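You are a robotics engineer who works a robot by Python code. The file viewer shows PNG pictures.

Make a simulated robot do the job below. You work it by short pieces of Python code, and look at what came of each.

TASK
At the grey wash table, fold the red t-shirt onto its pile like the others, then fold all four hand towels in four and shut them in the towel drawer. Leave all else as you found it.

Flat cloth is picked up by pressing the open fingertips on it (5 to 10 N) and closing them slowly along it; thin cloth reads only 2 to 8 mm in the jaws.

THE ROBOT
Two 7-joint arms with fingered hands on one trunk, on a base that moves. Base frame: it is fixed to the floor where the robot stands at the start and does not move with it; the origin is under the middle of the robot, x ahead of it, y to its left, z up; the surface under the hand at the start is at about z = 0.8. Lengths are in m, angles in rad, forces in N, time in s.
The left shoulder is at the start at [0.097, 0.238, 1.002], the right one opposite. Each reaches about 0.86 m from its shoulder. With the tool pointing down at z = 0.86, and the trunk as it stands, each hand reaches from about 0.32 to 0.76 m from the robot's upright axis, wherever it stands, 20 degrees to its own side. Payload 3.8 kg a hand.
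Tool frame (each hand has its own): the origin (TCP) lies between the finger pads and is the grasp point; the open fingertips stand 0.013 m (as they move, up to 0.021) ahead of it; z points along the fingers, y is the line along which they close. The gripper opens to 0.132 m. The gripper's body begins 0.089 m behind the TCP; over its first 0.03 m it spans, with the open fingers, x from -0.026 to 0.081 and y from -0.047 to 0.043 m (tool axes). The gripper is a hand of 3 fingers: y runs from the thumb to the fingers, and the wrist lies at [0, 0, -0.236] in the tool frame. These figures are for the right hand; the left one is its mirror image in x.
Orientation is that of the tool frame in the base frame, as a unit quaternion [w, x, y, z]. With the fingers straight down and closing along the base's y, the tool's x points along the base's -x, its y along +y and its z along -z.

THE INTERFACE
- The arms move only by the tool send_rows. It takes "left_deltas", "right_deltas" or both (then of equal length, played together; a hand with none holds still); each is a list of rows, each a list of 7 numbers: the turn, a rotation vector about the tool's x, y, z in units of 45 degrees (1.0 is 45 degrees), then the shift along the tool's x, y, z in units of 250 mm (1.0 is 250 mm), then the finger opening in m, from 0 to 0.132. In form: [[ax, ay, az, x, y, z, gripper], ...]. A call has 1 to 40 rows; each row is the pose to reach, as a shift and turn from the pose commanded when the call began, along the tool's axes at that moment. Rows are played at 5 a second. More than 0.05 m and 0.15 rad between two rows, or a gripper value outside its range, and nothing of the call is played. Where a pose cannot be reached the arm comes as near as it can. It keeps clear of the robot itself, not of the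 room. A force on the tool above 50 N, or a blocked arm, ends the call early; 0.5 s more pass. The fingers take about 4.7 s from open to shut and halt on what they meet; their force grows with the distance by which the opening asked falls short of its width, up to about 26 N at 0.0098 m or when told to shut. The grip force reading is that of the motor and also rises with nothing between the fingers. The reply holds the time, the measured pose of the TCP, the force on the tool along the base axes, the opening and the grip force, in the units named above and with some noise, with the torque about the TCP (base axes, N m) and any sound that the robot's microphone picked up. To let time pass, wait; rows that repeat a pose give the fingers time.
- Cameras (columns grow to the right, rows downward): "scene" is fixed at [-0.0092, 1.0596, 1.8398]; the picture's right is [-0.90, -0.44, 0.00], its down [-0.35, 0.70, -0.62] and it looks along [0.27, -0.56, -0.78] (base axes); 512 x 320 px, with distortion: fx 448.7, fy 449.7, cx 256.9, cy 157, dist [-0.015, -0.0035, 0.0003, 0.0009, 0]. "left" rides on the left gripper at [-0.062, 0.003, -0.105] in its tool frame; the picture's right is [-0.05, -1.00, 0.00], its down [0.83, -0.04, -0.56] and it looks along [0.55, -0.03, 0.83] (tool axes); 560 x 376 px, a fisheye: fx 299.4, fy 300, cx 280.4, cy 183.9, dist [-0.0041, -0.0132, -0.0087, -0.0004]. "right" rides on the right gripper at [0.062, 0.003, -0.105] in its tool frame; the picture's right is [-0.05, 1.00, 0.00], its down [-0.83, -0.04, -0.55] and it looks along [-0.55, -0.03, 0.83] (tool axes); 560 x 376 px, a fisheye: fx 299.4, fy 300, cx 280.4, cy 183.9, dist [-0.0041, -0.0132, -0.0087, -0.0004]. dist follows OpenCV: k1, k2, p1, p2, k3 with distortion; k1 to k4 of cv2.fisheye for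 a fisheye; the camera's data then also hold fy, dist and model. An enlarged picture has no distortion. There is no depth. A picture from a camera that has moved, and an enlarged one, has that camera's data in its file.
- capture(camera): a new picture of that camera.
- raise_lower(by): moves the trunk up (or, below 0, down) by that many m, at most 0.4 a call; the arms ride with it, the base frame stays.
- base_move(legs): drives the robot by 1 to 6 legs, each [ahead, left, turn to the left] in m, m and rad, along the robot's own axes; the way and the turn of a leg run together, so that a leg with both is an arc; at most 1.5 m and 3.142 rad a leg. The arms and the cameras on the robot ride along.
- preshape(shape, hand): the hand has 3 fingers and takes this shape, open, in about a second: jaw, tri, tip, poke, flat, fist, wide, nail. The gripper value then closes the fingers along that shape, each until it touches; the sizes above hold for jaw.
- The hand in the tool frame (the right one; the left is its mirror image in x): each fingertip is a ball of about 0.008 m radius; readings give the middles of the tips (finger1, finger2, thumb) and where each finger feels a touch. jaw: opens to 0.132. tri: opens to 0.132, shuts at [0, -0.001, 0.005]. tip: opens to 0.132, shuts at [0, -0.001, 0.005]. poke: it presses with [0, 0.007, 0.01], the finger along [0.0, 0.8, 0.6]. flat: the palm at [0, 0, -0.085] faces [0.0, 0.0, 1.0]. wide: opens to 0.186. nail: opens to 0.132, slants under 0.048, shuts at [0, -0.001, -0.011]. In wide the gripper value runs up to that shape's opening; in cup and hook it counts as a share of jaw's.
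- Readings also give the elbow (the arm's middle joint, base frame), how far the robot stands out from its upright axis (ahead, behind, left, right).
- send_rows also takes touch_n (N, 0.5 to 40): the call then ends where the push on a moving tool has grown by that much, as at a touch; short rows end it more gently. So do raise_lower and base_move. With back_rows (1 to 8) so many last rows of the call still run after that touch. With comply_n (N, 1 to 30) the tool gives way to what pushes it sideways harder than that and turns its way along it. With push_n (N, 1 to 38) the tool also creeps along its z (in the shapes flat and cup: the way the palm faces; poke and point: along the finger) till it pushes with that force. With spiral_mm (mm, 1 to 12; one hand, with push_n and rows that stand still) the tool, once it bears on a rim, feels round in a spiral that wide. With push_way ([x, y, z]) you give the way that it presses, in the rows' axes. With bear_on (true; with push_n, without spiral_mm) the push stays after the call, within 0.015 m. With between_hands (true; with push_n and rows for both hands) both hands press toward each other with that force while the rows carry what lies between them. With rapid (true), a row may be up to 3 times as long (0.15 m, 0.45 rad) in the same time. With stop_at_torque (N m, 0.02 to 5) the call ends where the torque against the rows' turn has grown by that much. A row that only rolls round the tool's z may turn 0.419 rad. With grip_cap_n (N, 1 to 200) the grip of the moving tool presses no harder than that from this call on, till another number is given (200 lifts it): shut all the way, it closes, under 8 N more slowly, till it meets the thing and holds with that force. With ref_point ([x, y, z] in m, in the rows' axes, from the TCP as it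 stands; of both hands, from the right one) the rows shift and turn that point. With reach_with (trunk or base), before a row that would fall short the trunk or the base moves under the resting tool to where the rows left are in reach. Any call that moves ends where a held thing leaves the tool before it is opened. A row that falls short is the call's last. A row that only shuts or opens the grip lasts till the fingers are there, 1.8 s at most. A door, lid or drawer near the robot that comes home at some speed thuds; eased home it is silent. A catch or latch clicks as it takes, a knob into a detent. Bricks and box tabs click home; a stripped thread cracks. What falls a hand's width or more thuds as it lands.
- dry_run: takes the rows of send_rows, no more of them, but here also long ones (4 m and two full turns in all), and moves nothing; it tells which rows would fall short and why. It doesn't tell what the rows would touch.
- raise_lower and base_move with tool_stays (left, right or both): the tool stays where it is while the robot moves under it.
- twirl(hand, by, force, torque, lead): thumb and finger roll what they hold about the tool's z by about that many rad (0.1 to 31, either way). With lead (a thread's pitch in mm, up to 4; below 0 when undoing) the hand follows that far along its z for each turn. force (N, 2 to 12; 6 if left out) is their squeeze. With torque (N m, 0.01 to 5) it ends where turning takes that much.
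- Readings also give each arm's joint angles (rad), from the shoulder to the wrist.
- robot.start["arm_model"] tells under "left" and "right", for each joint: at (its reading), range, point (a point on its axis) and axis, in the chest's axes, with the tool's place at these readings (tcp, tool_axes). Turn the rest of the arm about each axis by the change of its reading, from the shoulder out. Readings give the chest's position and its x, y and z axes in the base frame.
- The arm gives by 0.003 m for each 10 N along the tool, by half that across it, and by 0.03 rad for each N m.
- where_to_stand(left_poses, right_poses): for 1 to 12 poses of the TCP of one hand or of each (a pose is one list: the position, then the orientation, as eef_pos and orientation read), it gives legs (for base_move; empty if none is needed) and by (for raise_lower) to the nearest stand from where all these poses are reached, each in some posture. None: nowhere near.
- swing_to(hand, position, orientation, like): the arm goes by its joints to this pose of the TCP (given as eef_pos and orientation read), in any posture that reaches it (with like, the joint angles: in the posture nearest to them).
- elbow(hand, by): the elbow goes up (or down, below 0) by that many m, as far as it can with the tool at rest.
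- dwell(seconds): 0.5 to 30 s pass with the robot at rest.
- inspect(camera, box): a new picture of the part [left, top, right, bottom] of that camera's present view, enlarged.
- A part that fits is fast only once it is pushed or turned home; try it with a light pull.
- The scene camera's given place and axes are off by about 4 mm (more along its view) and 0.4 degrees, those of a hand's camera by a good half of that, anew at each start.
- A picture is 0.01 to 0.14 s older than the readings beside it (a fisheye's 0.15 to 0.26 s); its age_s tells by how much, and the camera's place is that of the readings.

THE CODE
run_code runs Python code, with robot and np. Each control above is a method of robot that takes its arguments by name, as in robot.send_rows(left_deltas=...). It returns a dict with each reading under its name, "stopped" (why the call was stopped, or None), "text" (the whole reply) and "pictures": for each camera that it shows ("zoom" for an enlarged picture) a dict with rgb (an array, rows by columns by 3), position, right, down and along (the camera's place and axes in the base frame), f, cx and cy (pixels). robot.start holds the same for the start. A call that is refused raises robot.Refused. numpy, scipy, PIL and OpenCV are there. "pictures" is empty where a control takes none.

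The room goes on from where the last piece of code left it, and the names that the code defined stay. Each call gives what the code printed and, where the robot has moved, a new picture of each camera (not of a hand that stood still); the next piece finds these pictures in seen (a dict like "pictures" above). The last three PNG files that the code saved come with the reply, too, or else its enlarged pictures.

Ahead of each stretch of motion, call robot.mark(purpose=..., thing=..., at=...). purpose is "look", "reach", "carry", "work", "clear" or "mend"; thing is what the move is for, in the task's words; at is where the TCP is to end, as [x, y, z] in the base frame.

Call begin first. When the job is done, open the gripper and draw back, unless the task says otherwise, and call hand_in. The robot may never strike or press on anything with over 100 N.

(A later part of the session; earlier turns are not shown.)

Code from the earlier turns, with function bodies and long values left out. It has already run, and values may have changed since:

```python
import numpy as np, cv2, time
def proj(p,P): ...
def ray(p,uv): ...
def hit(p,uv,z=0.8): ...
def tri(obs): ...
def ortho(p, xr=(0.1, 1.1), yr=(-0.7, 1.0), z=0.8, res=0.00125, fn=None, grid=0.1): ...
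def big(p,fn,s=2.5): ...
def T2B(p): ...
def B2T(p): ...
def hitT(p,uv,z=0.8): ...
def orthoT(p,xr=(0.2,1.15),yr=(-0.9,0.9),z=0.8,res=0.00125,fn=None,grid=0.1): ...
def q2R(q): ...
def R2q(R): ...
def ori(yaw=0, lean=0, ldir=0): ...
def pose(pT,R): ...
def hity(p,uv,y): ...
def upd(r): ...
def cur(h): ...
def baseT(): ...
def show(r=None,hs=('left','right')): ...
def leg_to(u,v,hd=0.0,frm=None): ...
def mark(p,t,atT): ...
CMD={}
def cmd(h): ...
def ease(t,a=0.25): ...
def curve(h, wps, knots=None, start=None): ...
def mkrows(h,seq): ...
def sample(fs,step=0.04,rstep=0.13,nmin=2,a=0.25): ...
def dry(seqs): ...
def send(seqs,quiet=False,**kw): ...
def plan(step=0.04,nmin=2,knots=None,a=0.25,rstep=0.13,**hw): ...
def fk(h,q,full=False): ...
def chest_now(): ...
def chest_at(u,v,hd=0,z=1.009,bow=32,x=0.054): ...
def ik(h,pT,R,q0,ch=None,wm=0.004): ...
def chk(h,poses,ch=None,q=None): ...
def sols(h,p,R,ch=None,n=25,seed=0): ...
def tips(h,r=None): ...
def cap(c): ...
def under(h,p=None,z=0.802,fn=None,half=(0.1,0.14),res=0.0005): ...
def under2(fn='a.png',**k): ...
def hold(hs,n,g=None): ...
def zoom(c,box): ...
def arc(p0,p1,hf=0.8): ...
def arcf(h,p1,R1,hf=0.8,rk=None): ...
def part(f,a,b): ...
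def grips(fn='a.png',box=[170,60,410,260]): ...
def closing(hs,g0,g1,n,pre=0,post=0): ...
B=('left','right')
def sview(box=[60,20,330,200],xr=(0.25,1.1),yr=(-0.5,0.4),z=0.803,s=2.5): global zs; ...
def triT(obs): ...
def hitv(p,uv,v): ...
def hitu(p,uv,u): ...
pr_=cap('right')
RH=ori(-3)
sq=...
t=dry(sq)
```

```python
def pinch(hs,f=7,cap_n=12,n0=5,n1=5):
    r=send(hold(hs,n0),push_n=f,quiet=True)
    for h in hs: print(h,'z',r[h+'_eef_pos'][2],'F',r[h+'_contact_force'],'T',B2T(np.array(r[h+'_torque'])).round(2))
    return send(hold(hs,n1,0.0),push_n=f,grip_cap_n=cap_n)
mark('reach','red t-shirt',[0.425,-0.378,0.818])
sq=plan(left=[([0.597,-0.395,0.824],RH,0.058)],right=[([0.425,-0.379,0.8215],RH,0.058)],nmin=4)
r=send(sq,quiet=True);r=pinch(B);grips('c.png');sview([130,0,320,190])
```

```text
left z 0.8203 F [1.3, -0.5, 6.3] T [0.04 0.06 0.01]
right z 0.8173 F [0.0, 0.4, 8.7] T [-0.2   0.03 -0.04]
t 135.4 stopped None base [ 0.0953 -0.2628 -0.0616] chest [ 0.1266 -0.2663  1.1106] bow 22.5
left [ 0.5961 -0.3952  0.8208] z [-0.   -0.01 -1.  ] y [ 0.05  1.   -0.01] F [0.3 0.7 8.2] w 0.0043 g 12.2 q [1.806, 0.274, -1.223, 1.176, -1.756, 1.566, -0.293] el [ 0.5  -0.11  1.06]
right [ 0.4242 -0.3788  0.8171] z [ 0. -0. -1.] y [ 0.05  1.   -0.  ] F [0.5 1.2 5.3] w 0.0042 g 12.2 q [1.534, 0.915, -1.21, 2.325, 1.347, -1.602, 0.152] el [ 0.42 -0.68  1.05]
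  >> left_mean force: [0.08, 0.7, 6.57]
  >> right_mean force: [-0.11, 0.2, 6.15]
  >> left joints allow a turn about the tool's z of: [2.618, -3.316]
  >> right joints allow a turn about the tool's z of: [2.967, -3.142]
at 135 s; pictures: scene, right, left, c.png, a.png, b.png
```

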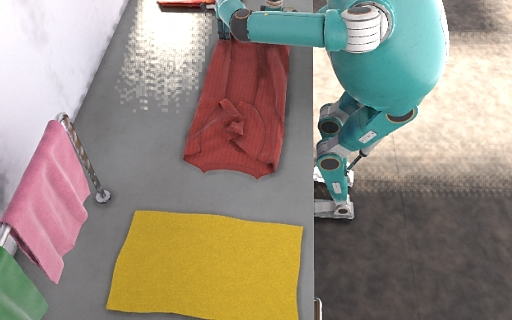

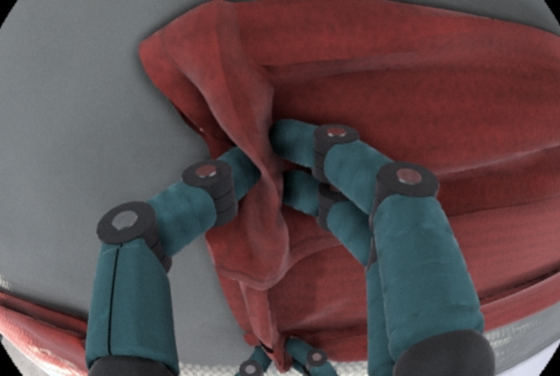

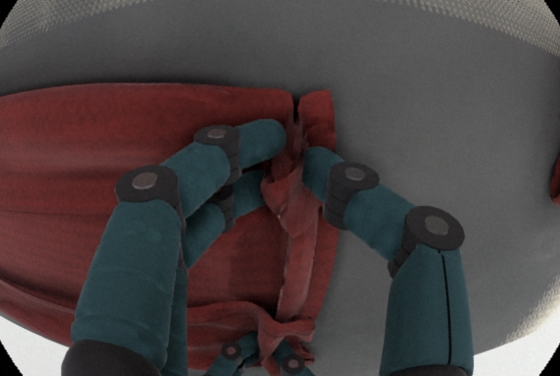

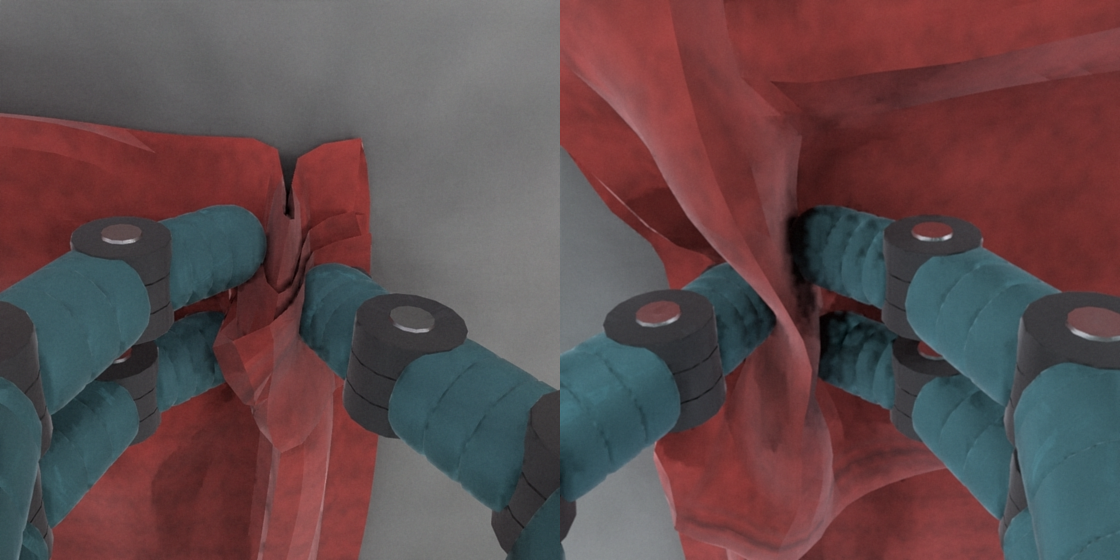

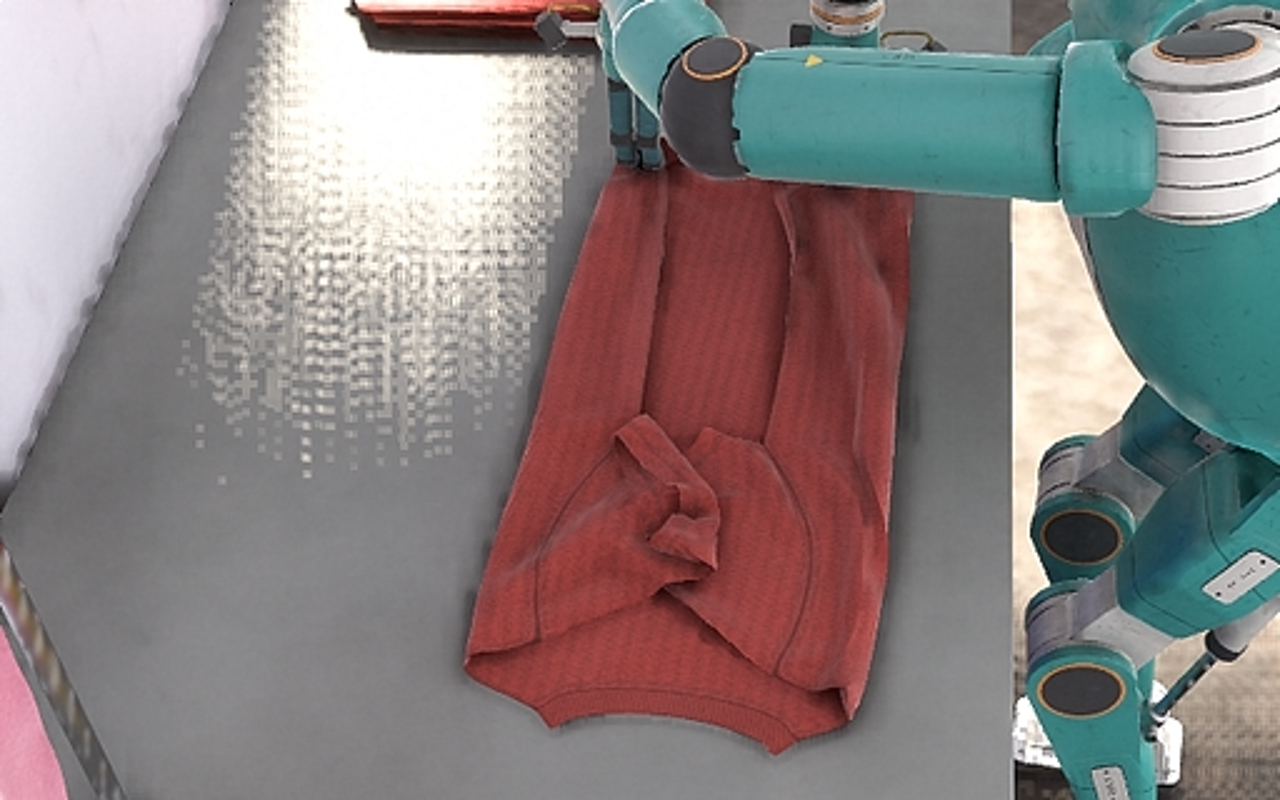

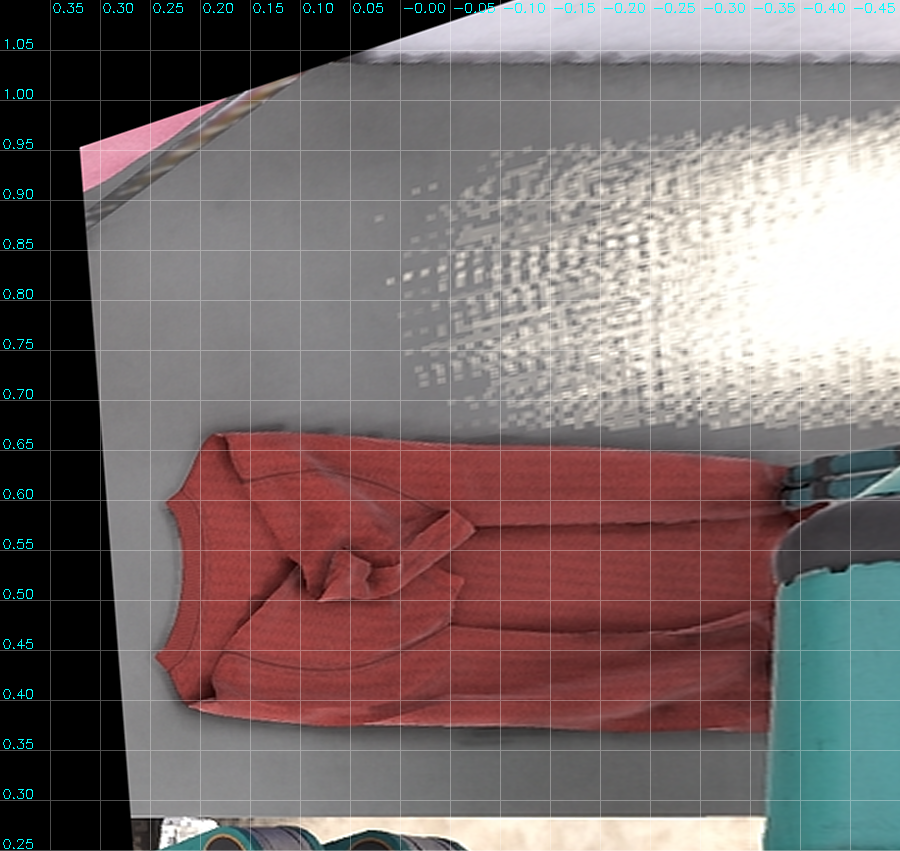

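```python
mark('work','red t-shirt',[0.446,0.113,0.84])
pl=cmd('left')[0];pr=cmd('right')[0];ax=np.array([0.045,1,0]);Z=np.array([0,0,1.])
sq=plan(left=[(pl+0.02*ax+0.035*Z,None,None),(pl+0.18*ax+0.17*Z,None,None)],right=[(pr+0.02*ax+0.035*Z,None,None),(pr+0.18*ax+0.173*Z,None,None)],step=0.03)
t=dry(sq);print(len(sq['left']),t)
if 'every row' in t:
    r=send(sq);sview([130,0,320,190])
```

```text
12 every row is in reach
t 138.2 stopped None base [ 0.0953 -0.2629 -0.0616] chest [ 0.127  -0.2668  1.111 ] bow 22.5
left [ 0.605  -0.2162  0.9884] z [-0.  0. -1.] y [0.06 1.   0.  ] F [ 0.5 -0.1  0. ] w 0.0039 g 11.9 q [1.957, 0.871, -1.134, 1.637, -1.424, 1.751, -0.342] el [0.49 0.06 1.17]
right [ 0.4321 -0.1989  0.9879] z [ 0. -0. -1.] y [ 0.05  1.   -0.  ] F [ 0.1  0.7 -0.5] w 0.0039 g 12.4 q [2.07, 0.431, -1.093, 1.848, 1.747, -1.742, 0.316] el [ 0.48 -0.49  1.17]
  >> left joints allow a turn about the tool's z of: [2.618, -3.316]
  >> right joints allow a turn about the tool's z of: [3.142, -3.316]
at 138 s; pictures: scene, right, left, a.png, b.png
```

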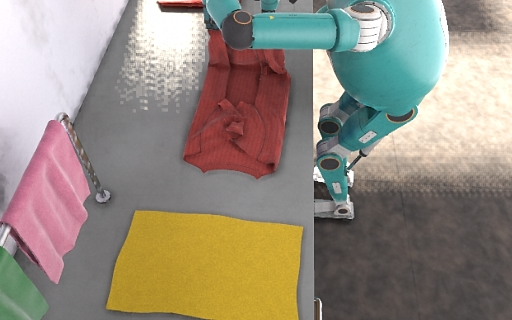

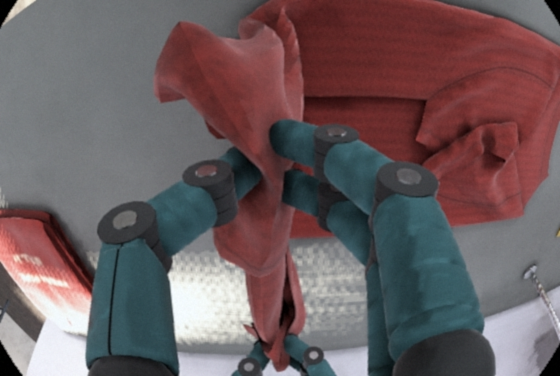

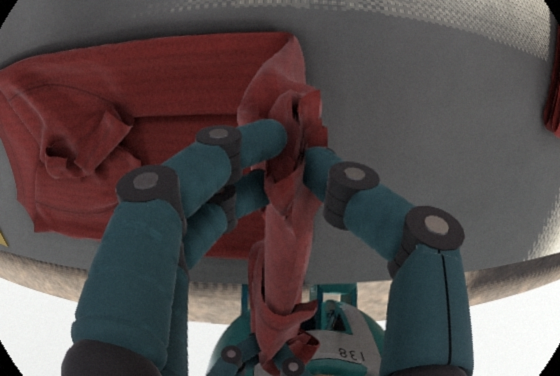

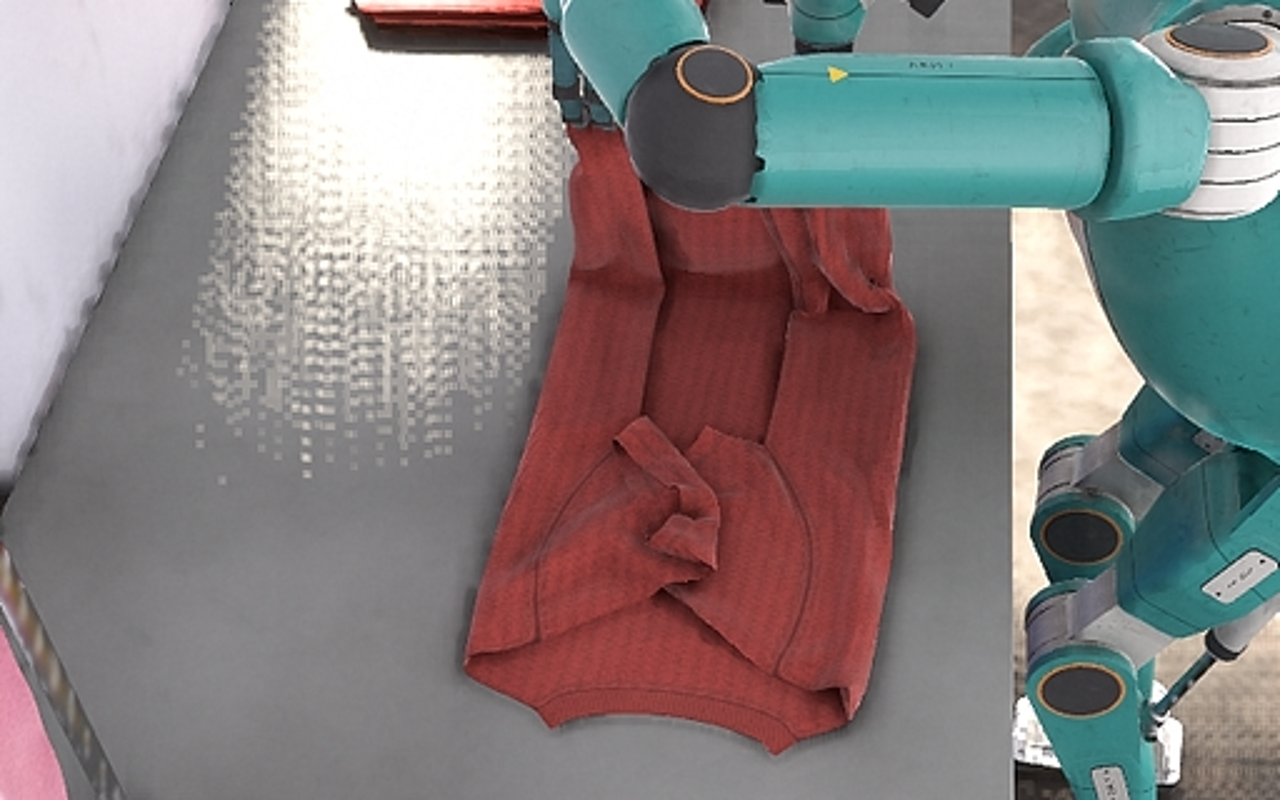

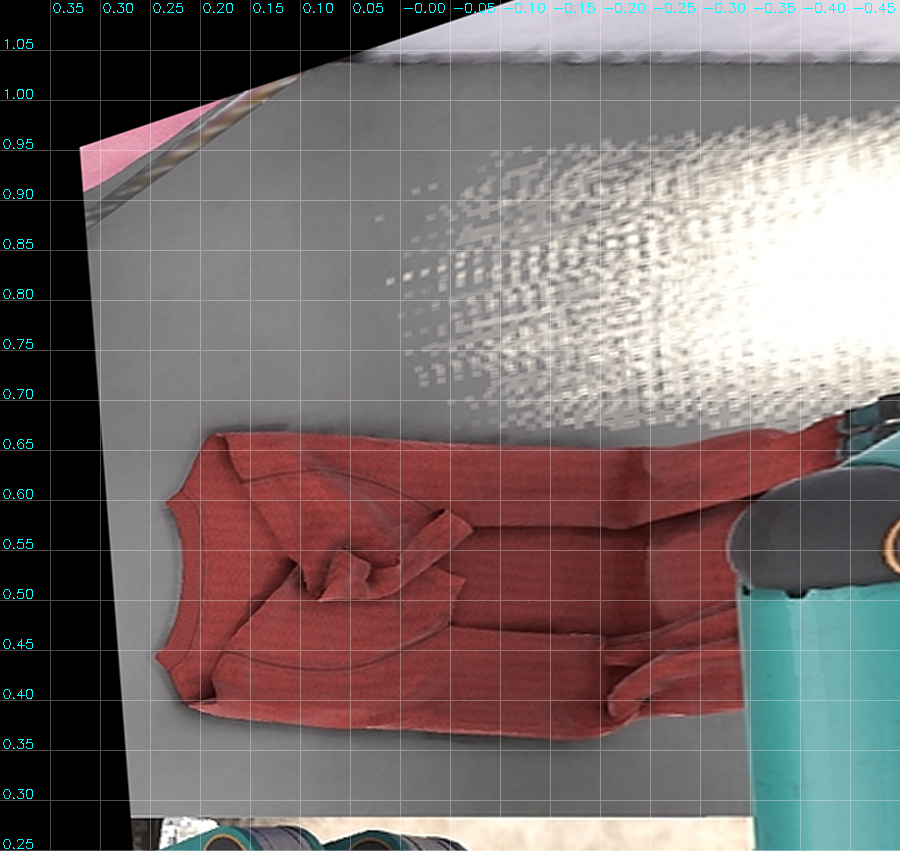

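```python
r=upd(robot.base_move(legs=[[-0.002,0.17,0]]));CMD.clear();show()
sq=plan(left=[([0.617,0.062,0.872],None,None)],right=[([0.445,0.078,0.872],None,None)],step=0.028)
t=dry(sq);print(len(sq['left']),t)
if 'every row' in t:
    r=send(sq);sview([130,20,320,200])
orthoT(cap('left'),xr=(0.3,0.75),yr=(-0.25,0.3),z=0.81,res=0.0007,fn='c.png',grid=0.05)
```

```text
t 142.3 stopped None base [ 0.1055 -0.0913 -0.0556] chest [ 0.136  -0.0938  1.1113] bow 22.5
left [ 0.6131 -0.0408  0.9887] z [-0.  0. -1.] y [0.05 1.   0.  ] F [ 0.3 -0.6 -0.2] w 0.0039 g 12.2 q [1.957, 0.871, -1.134, 1.637, -1.424, 1.751, -0.342] el [0.5  0.23 1.17]
right [ 0.4409 -0.0247  0.9874] z [ 0.  0. -1.] y [0.05 1.   0.  ] F [-0.   0.2 -0.1] w 0.0039 g 11.9 q [2.07, 0.433, -1.093, 1.85, 1.747, -1.742, 0.316] el [ 0.49 -0.31  1.17]
8 every row is in reach
t 144.5 stopped None base [ 0.1055 -0.0908 -0.0556] chest [ 0.1357 -0.0925  1.1112] bow 22.5
left [0.6167 0.0631 0.8718] z [-0. -0. -1.] y [ 0.05  1.   -0.  ] F [ 0.2 -0.3  0.1] w 0.0059 g 0.0 q [1.67, 1.108, -1.176, 1.808, -1.574, 1.553, -0.492] el [0.46 0.32 1.11]
right [0.4453 0.0785 0.8718] z [ 0.  0. -1.] y [0.05 1.   0.  ] F [0.1 0.3 0.3] w 0.0051 g 0.0 q [1.984, 0.099, -1.283, 1.508, 1.52, -1.585, 0.243] el [ 0.47 -0.22  1.11]
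  >> left joints allow a turn about the tool's z of: [2.443, -3.491]
  >> right joints allow a turn about the tool's z of: [2.793, -3.142]
at 145 s; pictures: scene, right, left, a.png, b.png, c.png
```

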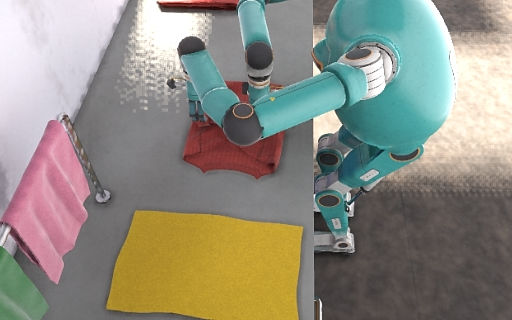

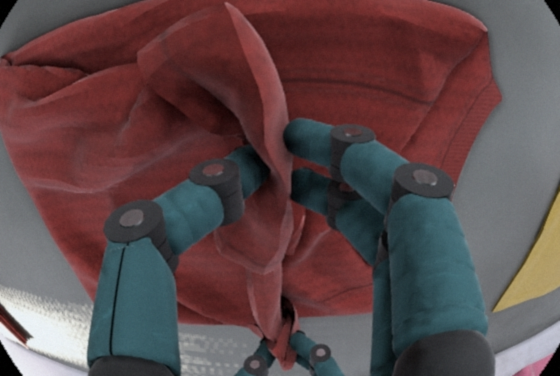

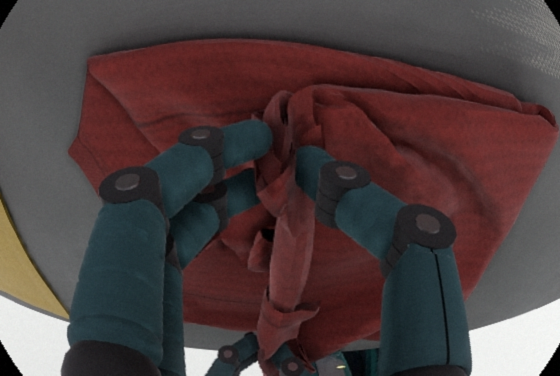

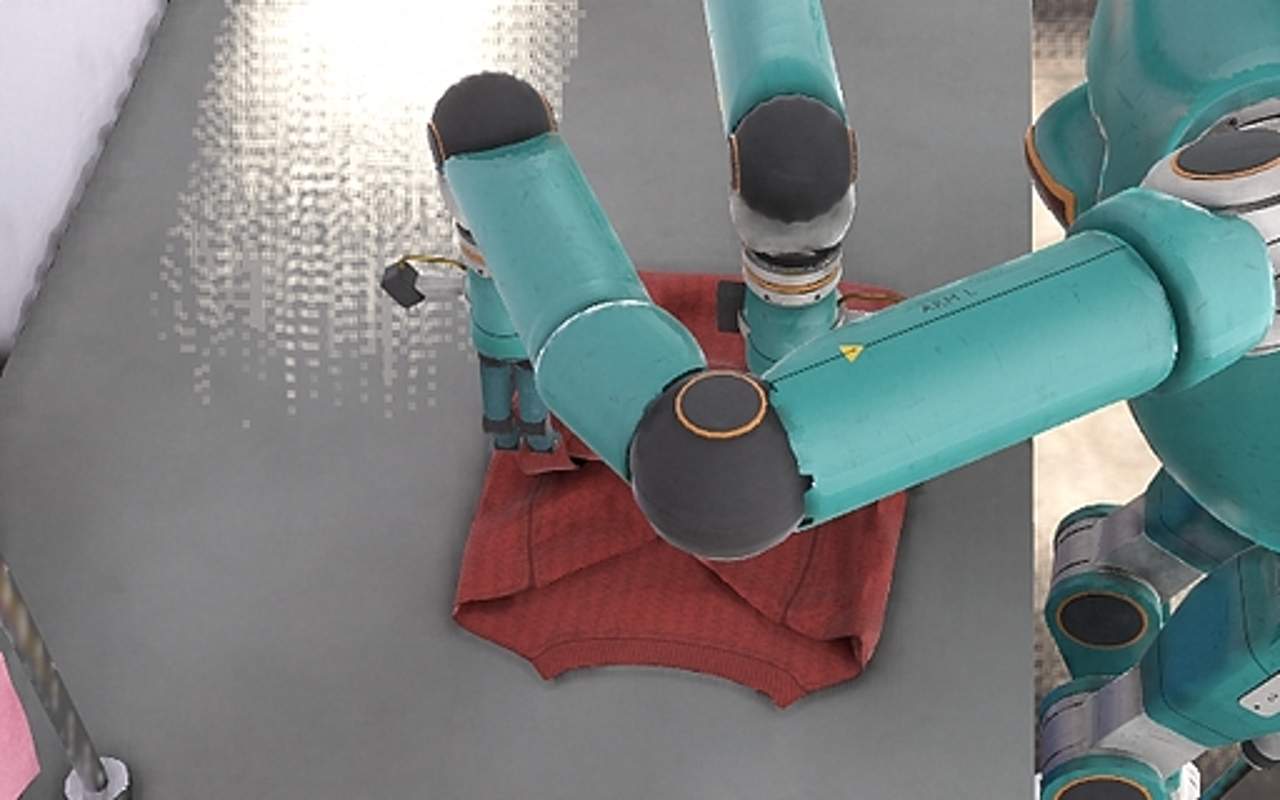

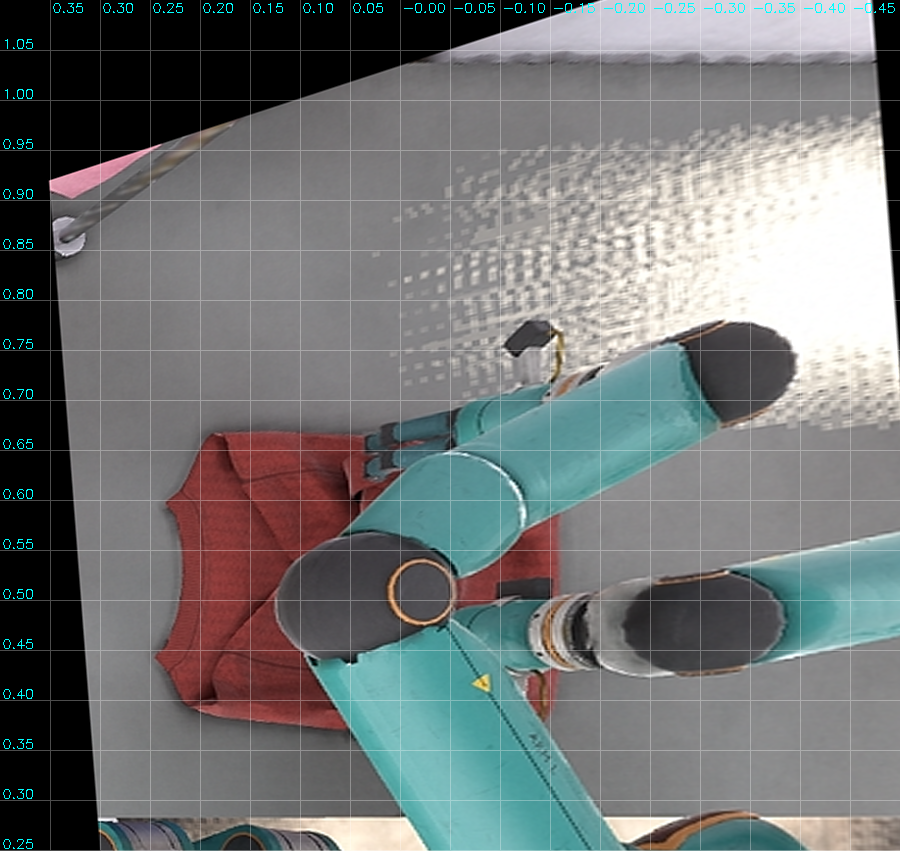

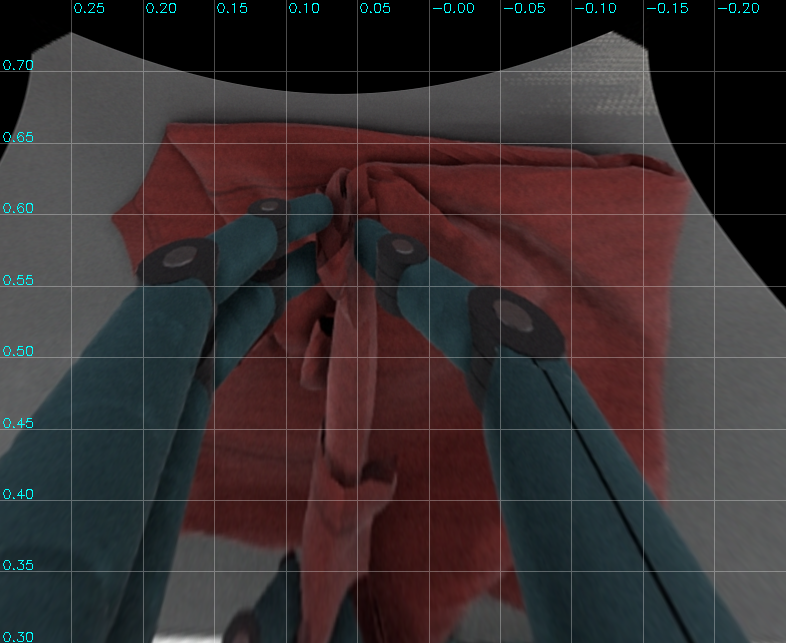

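```python
GR={'left':0.0,'right':0.0}
def cmd(h):
    p,R,g=cur(h)
    if h in CMD:
        c=CMD[h]
        if np.linalg.norm(c[0]-p)<0.003 and (c[1].inv()*R).magnitude()<0.02: return (c[0],c[1],GR[h])
    return (p,R,GR[h])
_send=send
def send(seqs,quiet=False,**kw):
    r=_send(seqs,quiet,**kw)
    for h,q in seqs.items(): GR[h]=q[-1][2]
    return r
sq=plan(left=[([0.622,0.105,0.862],None,0),([0.626,0.134,0.842],None,0)],right=[([0.446,0.112,0.862],None,0),([0.447,0.138,0.842],None,0)],step=0.018)
t=dry(sq);print(len(sq['left']),t)
if 'every row' in t:
    r=send(sq);sview([130,20,320,200])
orthoT(cap('left'),xr=(0.3,0.75),yr=(-0.25,0.3),z=0.815,res=0.0007,fn='c.png',grid=0.05)
```

```text
6 every row is in reach
t 146.2 stopped None base [ 0.1055 -0.0908 -0.0556] chest [ 0.1353 -0.0923  1.1118] bow 22.4
left [0.6256 0.1346 0.8429] z [-0.   -0.01 -1.  ] y [ 0.05  1.   -0.01] F [ 0.1 -0.7  0.4] w 0.005 g 11.6 q [1.557, 1.246, -1.171, 1.789, -1.595, 1.471, -0.667] el [0.43 0.36 1.11]
right [0.4464 0.1388 0.8424] z [ 0.  0. -1.] y [0.05 1.   0.  ] F [0.4 0.1 0. ] w 0.0 g 12.2 q [2.005, -0.106, -1.325, 1.197, 1.499, -1.522, 0.14] el [ 0.44 -0.16  1.09]
  >> left joints allow a turn about the tool's z of: [2.269, -3.665]
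  >> right joints allow a turn about the tool's z of: [2.793, -3.142]
at 146 s; pictures: scene, right, left, a.png, b.png, c.png
```

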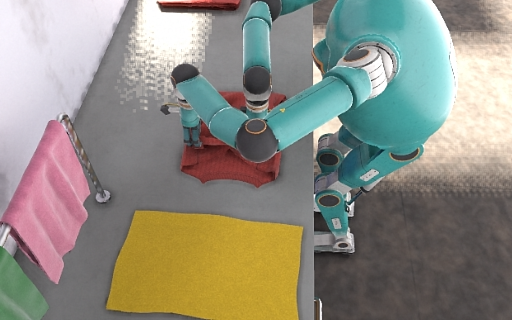

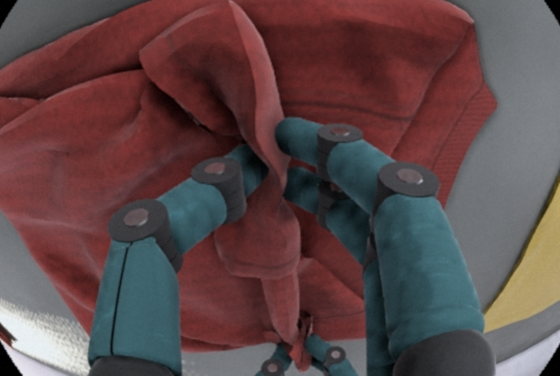

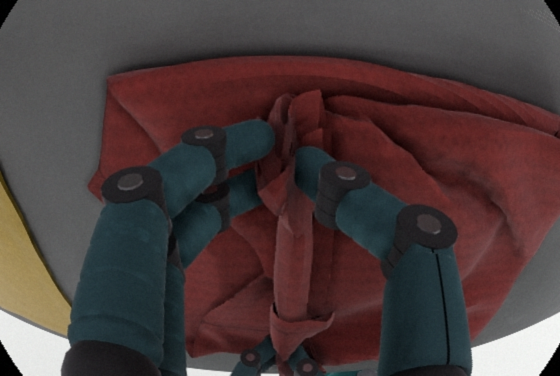

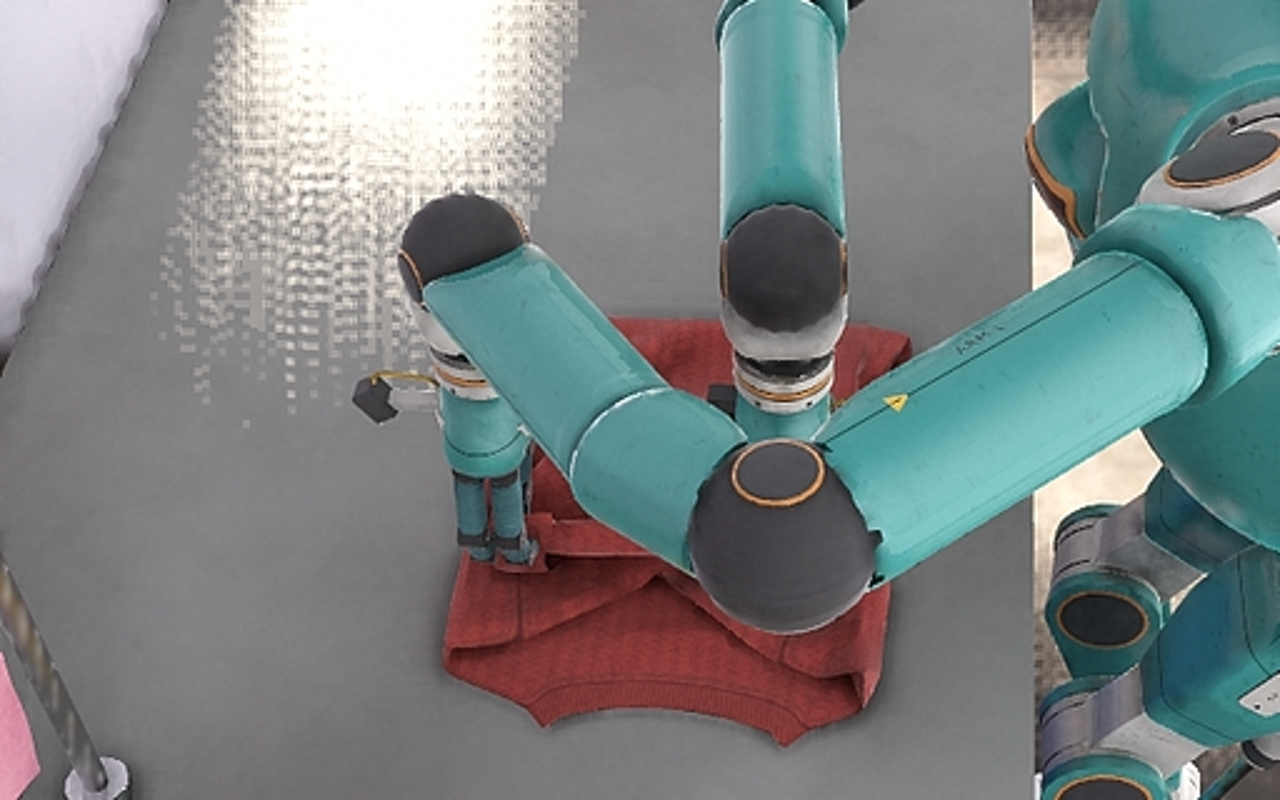

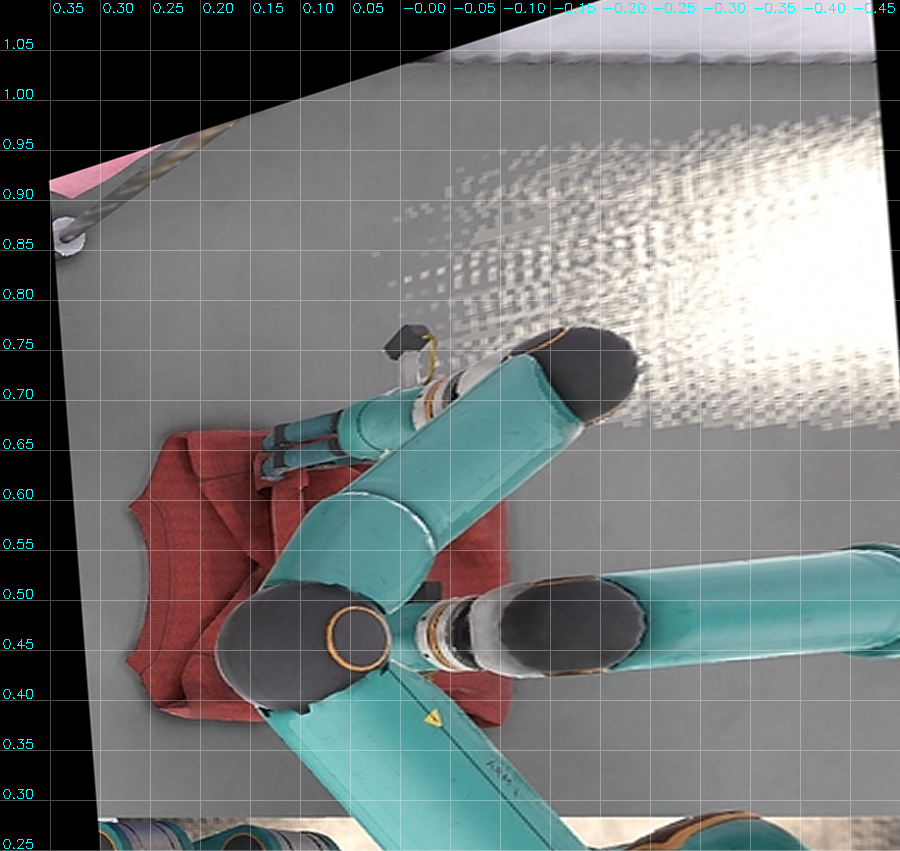

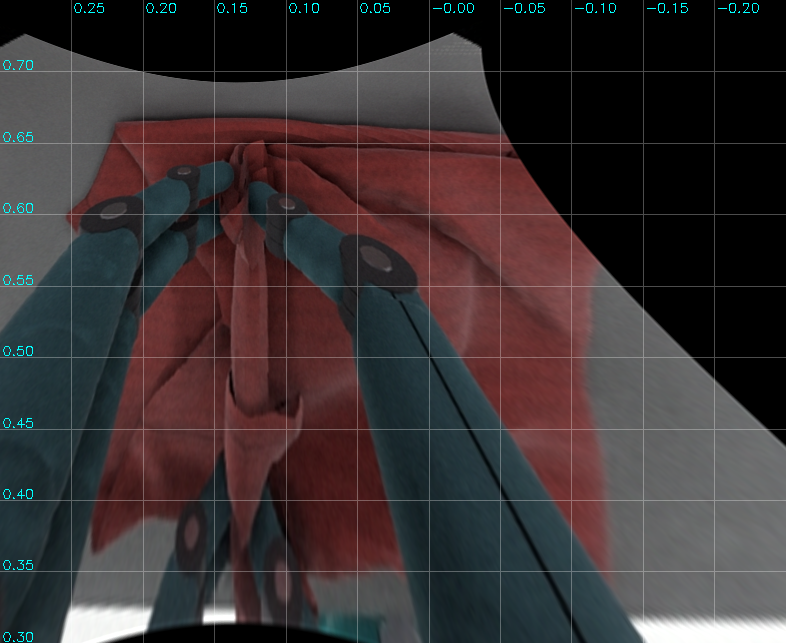

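```python
mark('clear','red t-shirt',[0.446,0.13,0.89])
pl=cmd('left')[0];pr=cmd('right')[0]
sq=plan(left=[(pl+[0,0.006,0],None,0.035),(pl+[0,0.012,0.05],None,0.05)],right=[(pr+[0,0.006,0],None,0.035),(pr+[0,0.012,0.05],None,0.05)],nmin=11,knots=[0.55,1],a=0.15)
RT=ori(-2,9,-90)   # thumb a little lower
print(B2T(RT.apply([0,1,0])))
if B2T(RT.apply([0,1,0]))[2]<0: RT=ori(-2,9,90)
print(B2T(RT.apply([0,1,0])),B2T(RT.apply([0,0,1])))
r=send(sq,quiet=True)
mark('reach','red t-shirt',[0.412,-0.075,0.86])
sq=plan(left=[([0.62,0.03,0.90],None,0.055),([0.612,-0.078,0.862],RT,0.055)],right=[([0.43,0.03,0.90],None,0.055),([0.414,-0.075,0.862],RT,0.055)],step=0.035)
t=dry(sq);print(len(sq['left']),t)
if 'every row' in t:
    r=send(sq);sview([130,20,320,200]);under2('c.png',z=0.81)
```

```text
[ 0.0349  0.9871 -0.1563]
[0.0349 0.9871 0.1563] [ 0.      0.1564 -0.9877]
9 every row is in reach
t 151.7 stopped None base [ 0.1055 -0.0908 -0.0556] chest [ 0.1356 -0.0922  1.1113] bow 22.5
left [ 0.6124 -0.0774  0.862 ] z [ 0.    0.15 -0.99] y [0.03 0.99 0.15] F [ 0.2 -0.2 -0.1] w 0.0541 g 0.1 q [1.841, 0.634, -1.297, 1.531, -1.642, 1.688, -0.258] el [0.52 0.17 1.11]
right [ 0.4133 -0.0749  0.8622] z [ 0.    0.15 -0.99] y [0.04 0.99 0.15] F [0.1 0.7 0. ] w 0.054 g 0.1 q [1.745, 0.621, -1.234, 2.22, 1.419, -1.501, 0.368] el [ 0.48 -0.4   1.08]
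  >> left joints allow a turn about the tool's z of: [2.618, -3.316]
  >> right joints allow a turn about the tool's z of: [2.793, -3.316]
at 152 s; pictures: scene, right, left, a.png, b.png, c.png
```

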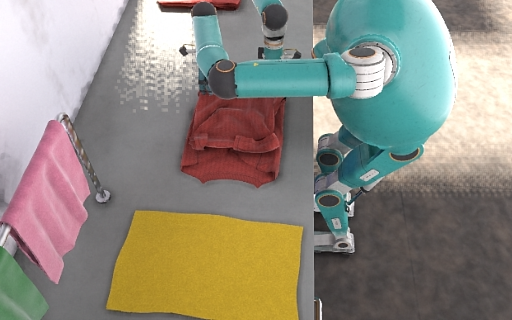

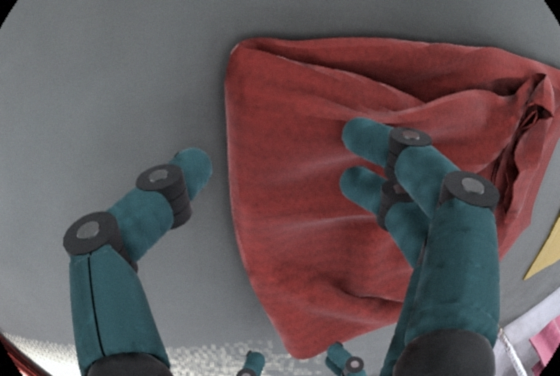

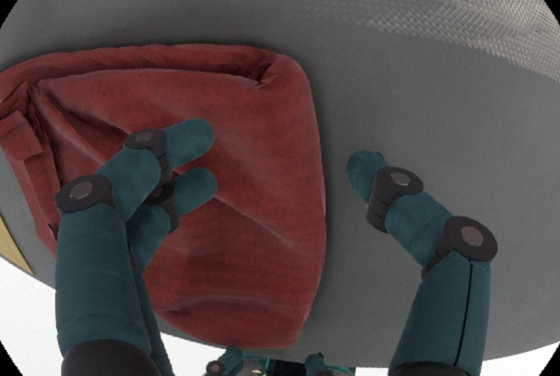

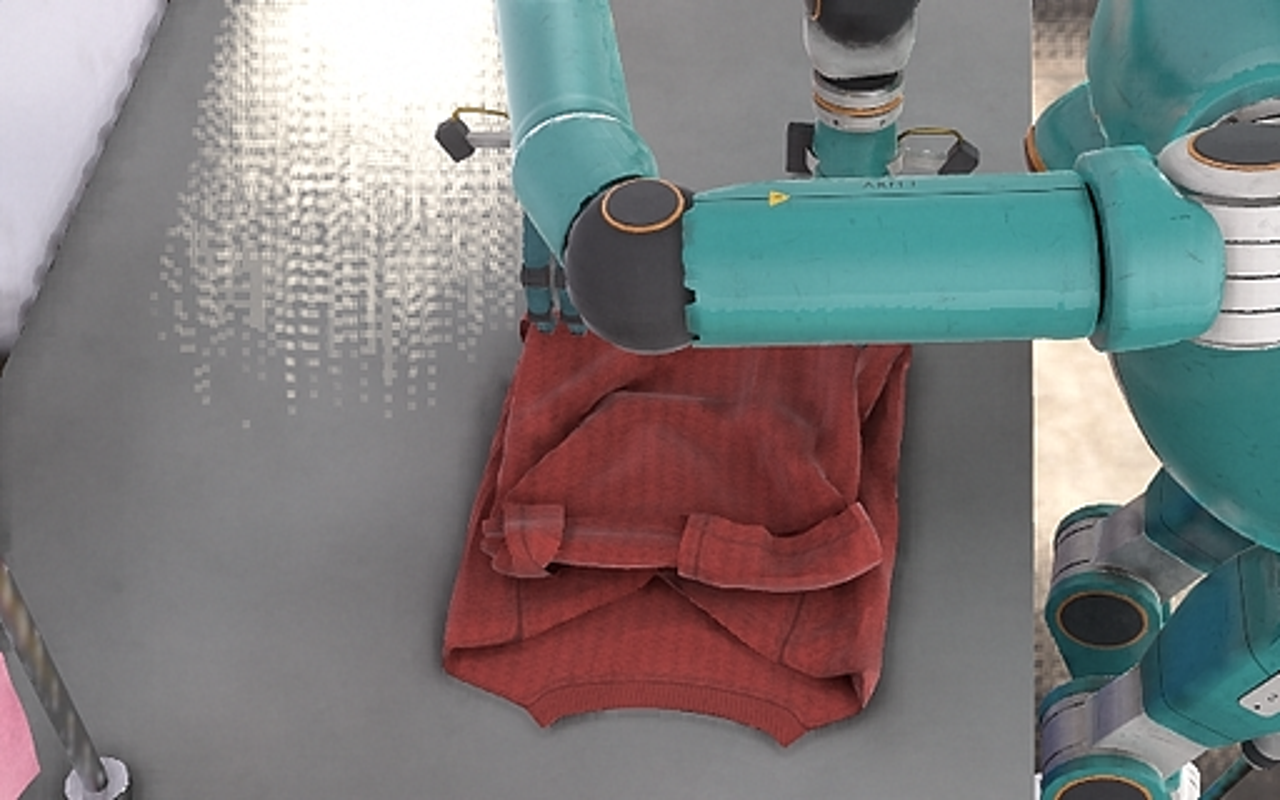

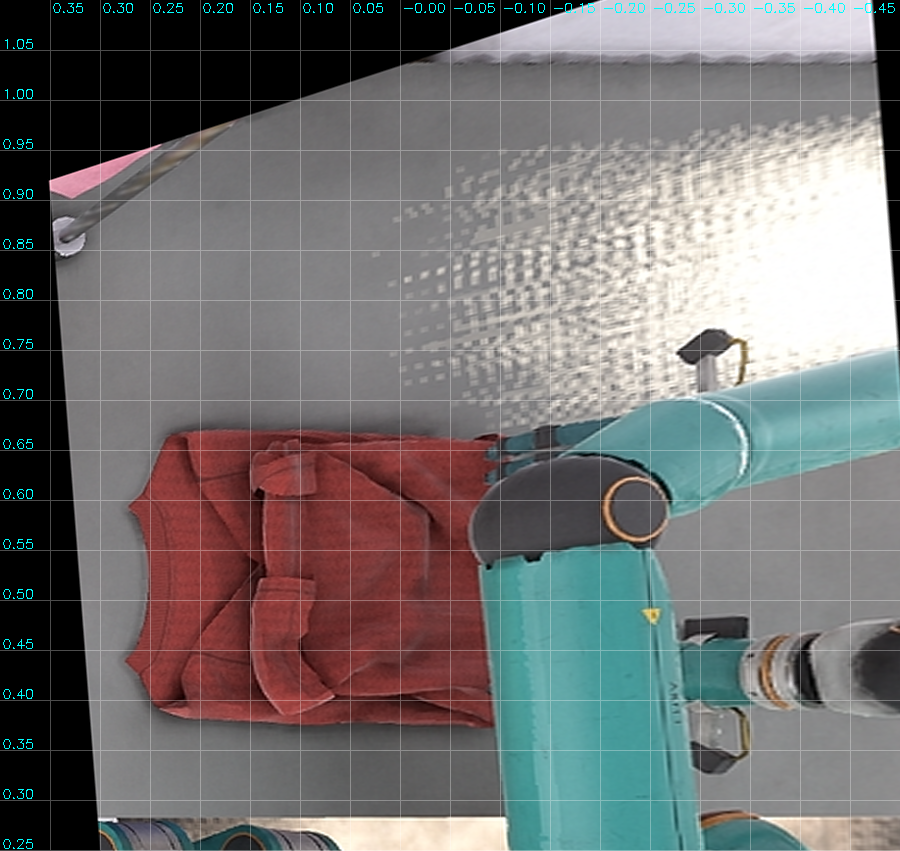

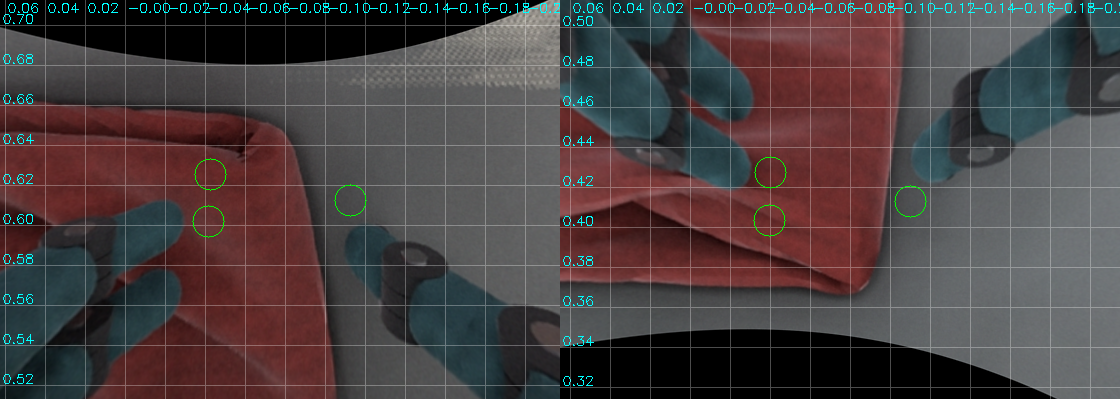

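```python
mark('reach','red t-shirt',[0.412,-0.075,0.82])
sq=plan(left=[([0.612,-0.069,0.823],ori(1,9,90),0.055)],right=[([0.412,-0.074,0.823],ori(-4,9,90),0.055)],nmin=5)
r=send(sq,quiet=True);r=pinch(B,cap_n=15);grips('c.png');sview([130,20,320,200])
```

```text
left z 0.8196 F [0.1, -0.2, 7.9] T [-0.2   0.03  0.  ]
right z 0.8194 F [1.2, -0.2, 6.6] T [-0.25  0.03  0.02]
t 158.3 stopped None base [ 0.1055 -0.0908 -0.0556] chest [ 0.1353 -0.0923  1.1102] bow 22.6
left [ 0.6115 -0.0673  0.8189] z [ 0.    0.16 -0.99] y [-0.01  0.99  0.16] F [ 0.  -0.2  7.5] w 0.0059 g 14.8 q [1.777, 0.635, -1.333, 1.539, -1.703, 1.628, -0.215] el [0.51 0.18 1.08]
right [ 0.412  -0.0709  0.8177] z [ 0.    0.16 -0.99] y [0.07 0.98 0.16] F [1.2 1.4 6.8] w 0.0096 g 14.9 q [1.681, 0.602, -1.321, 2.196, 1.299, -1.442, 0.391] el [ 0.48 -0.4   1.05]
  >> left_mean force: [0.0, -0.15, 7.01]
  >> right_mean force: [0.81, 1.42, 6.51]
  >> left joints allow a turn about the tool's z of: [2.793, -3.316]
  >> right joints allow a turn about the tool's z of: [2.793, -3.491]
at 159 s; pictures: scene, right, left, c.png, a.png, b.png
```

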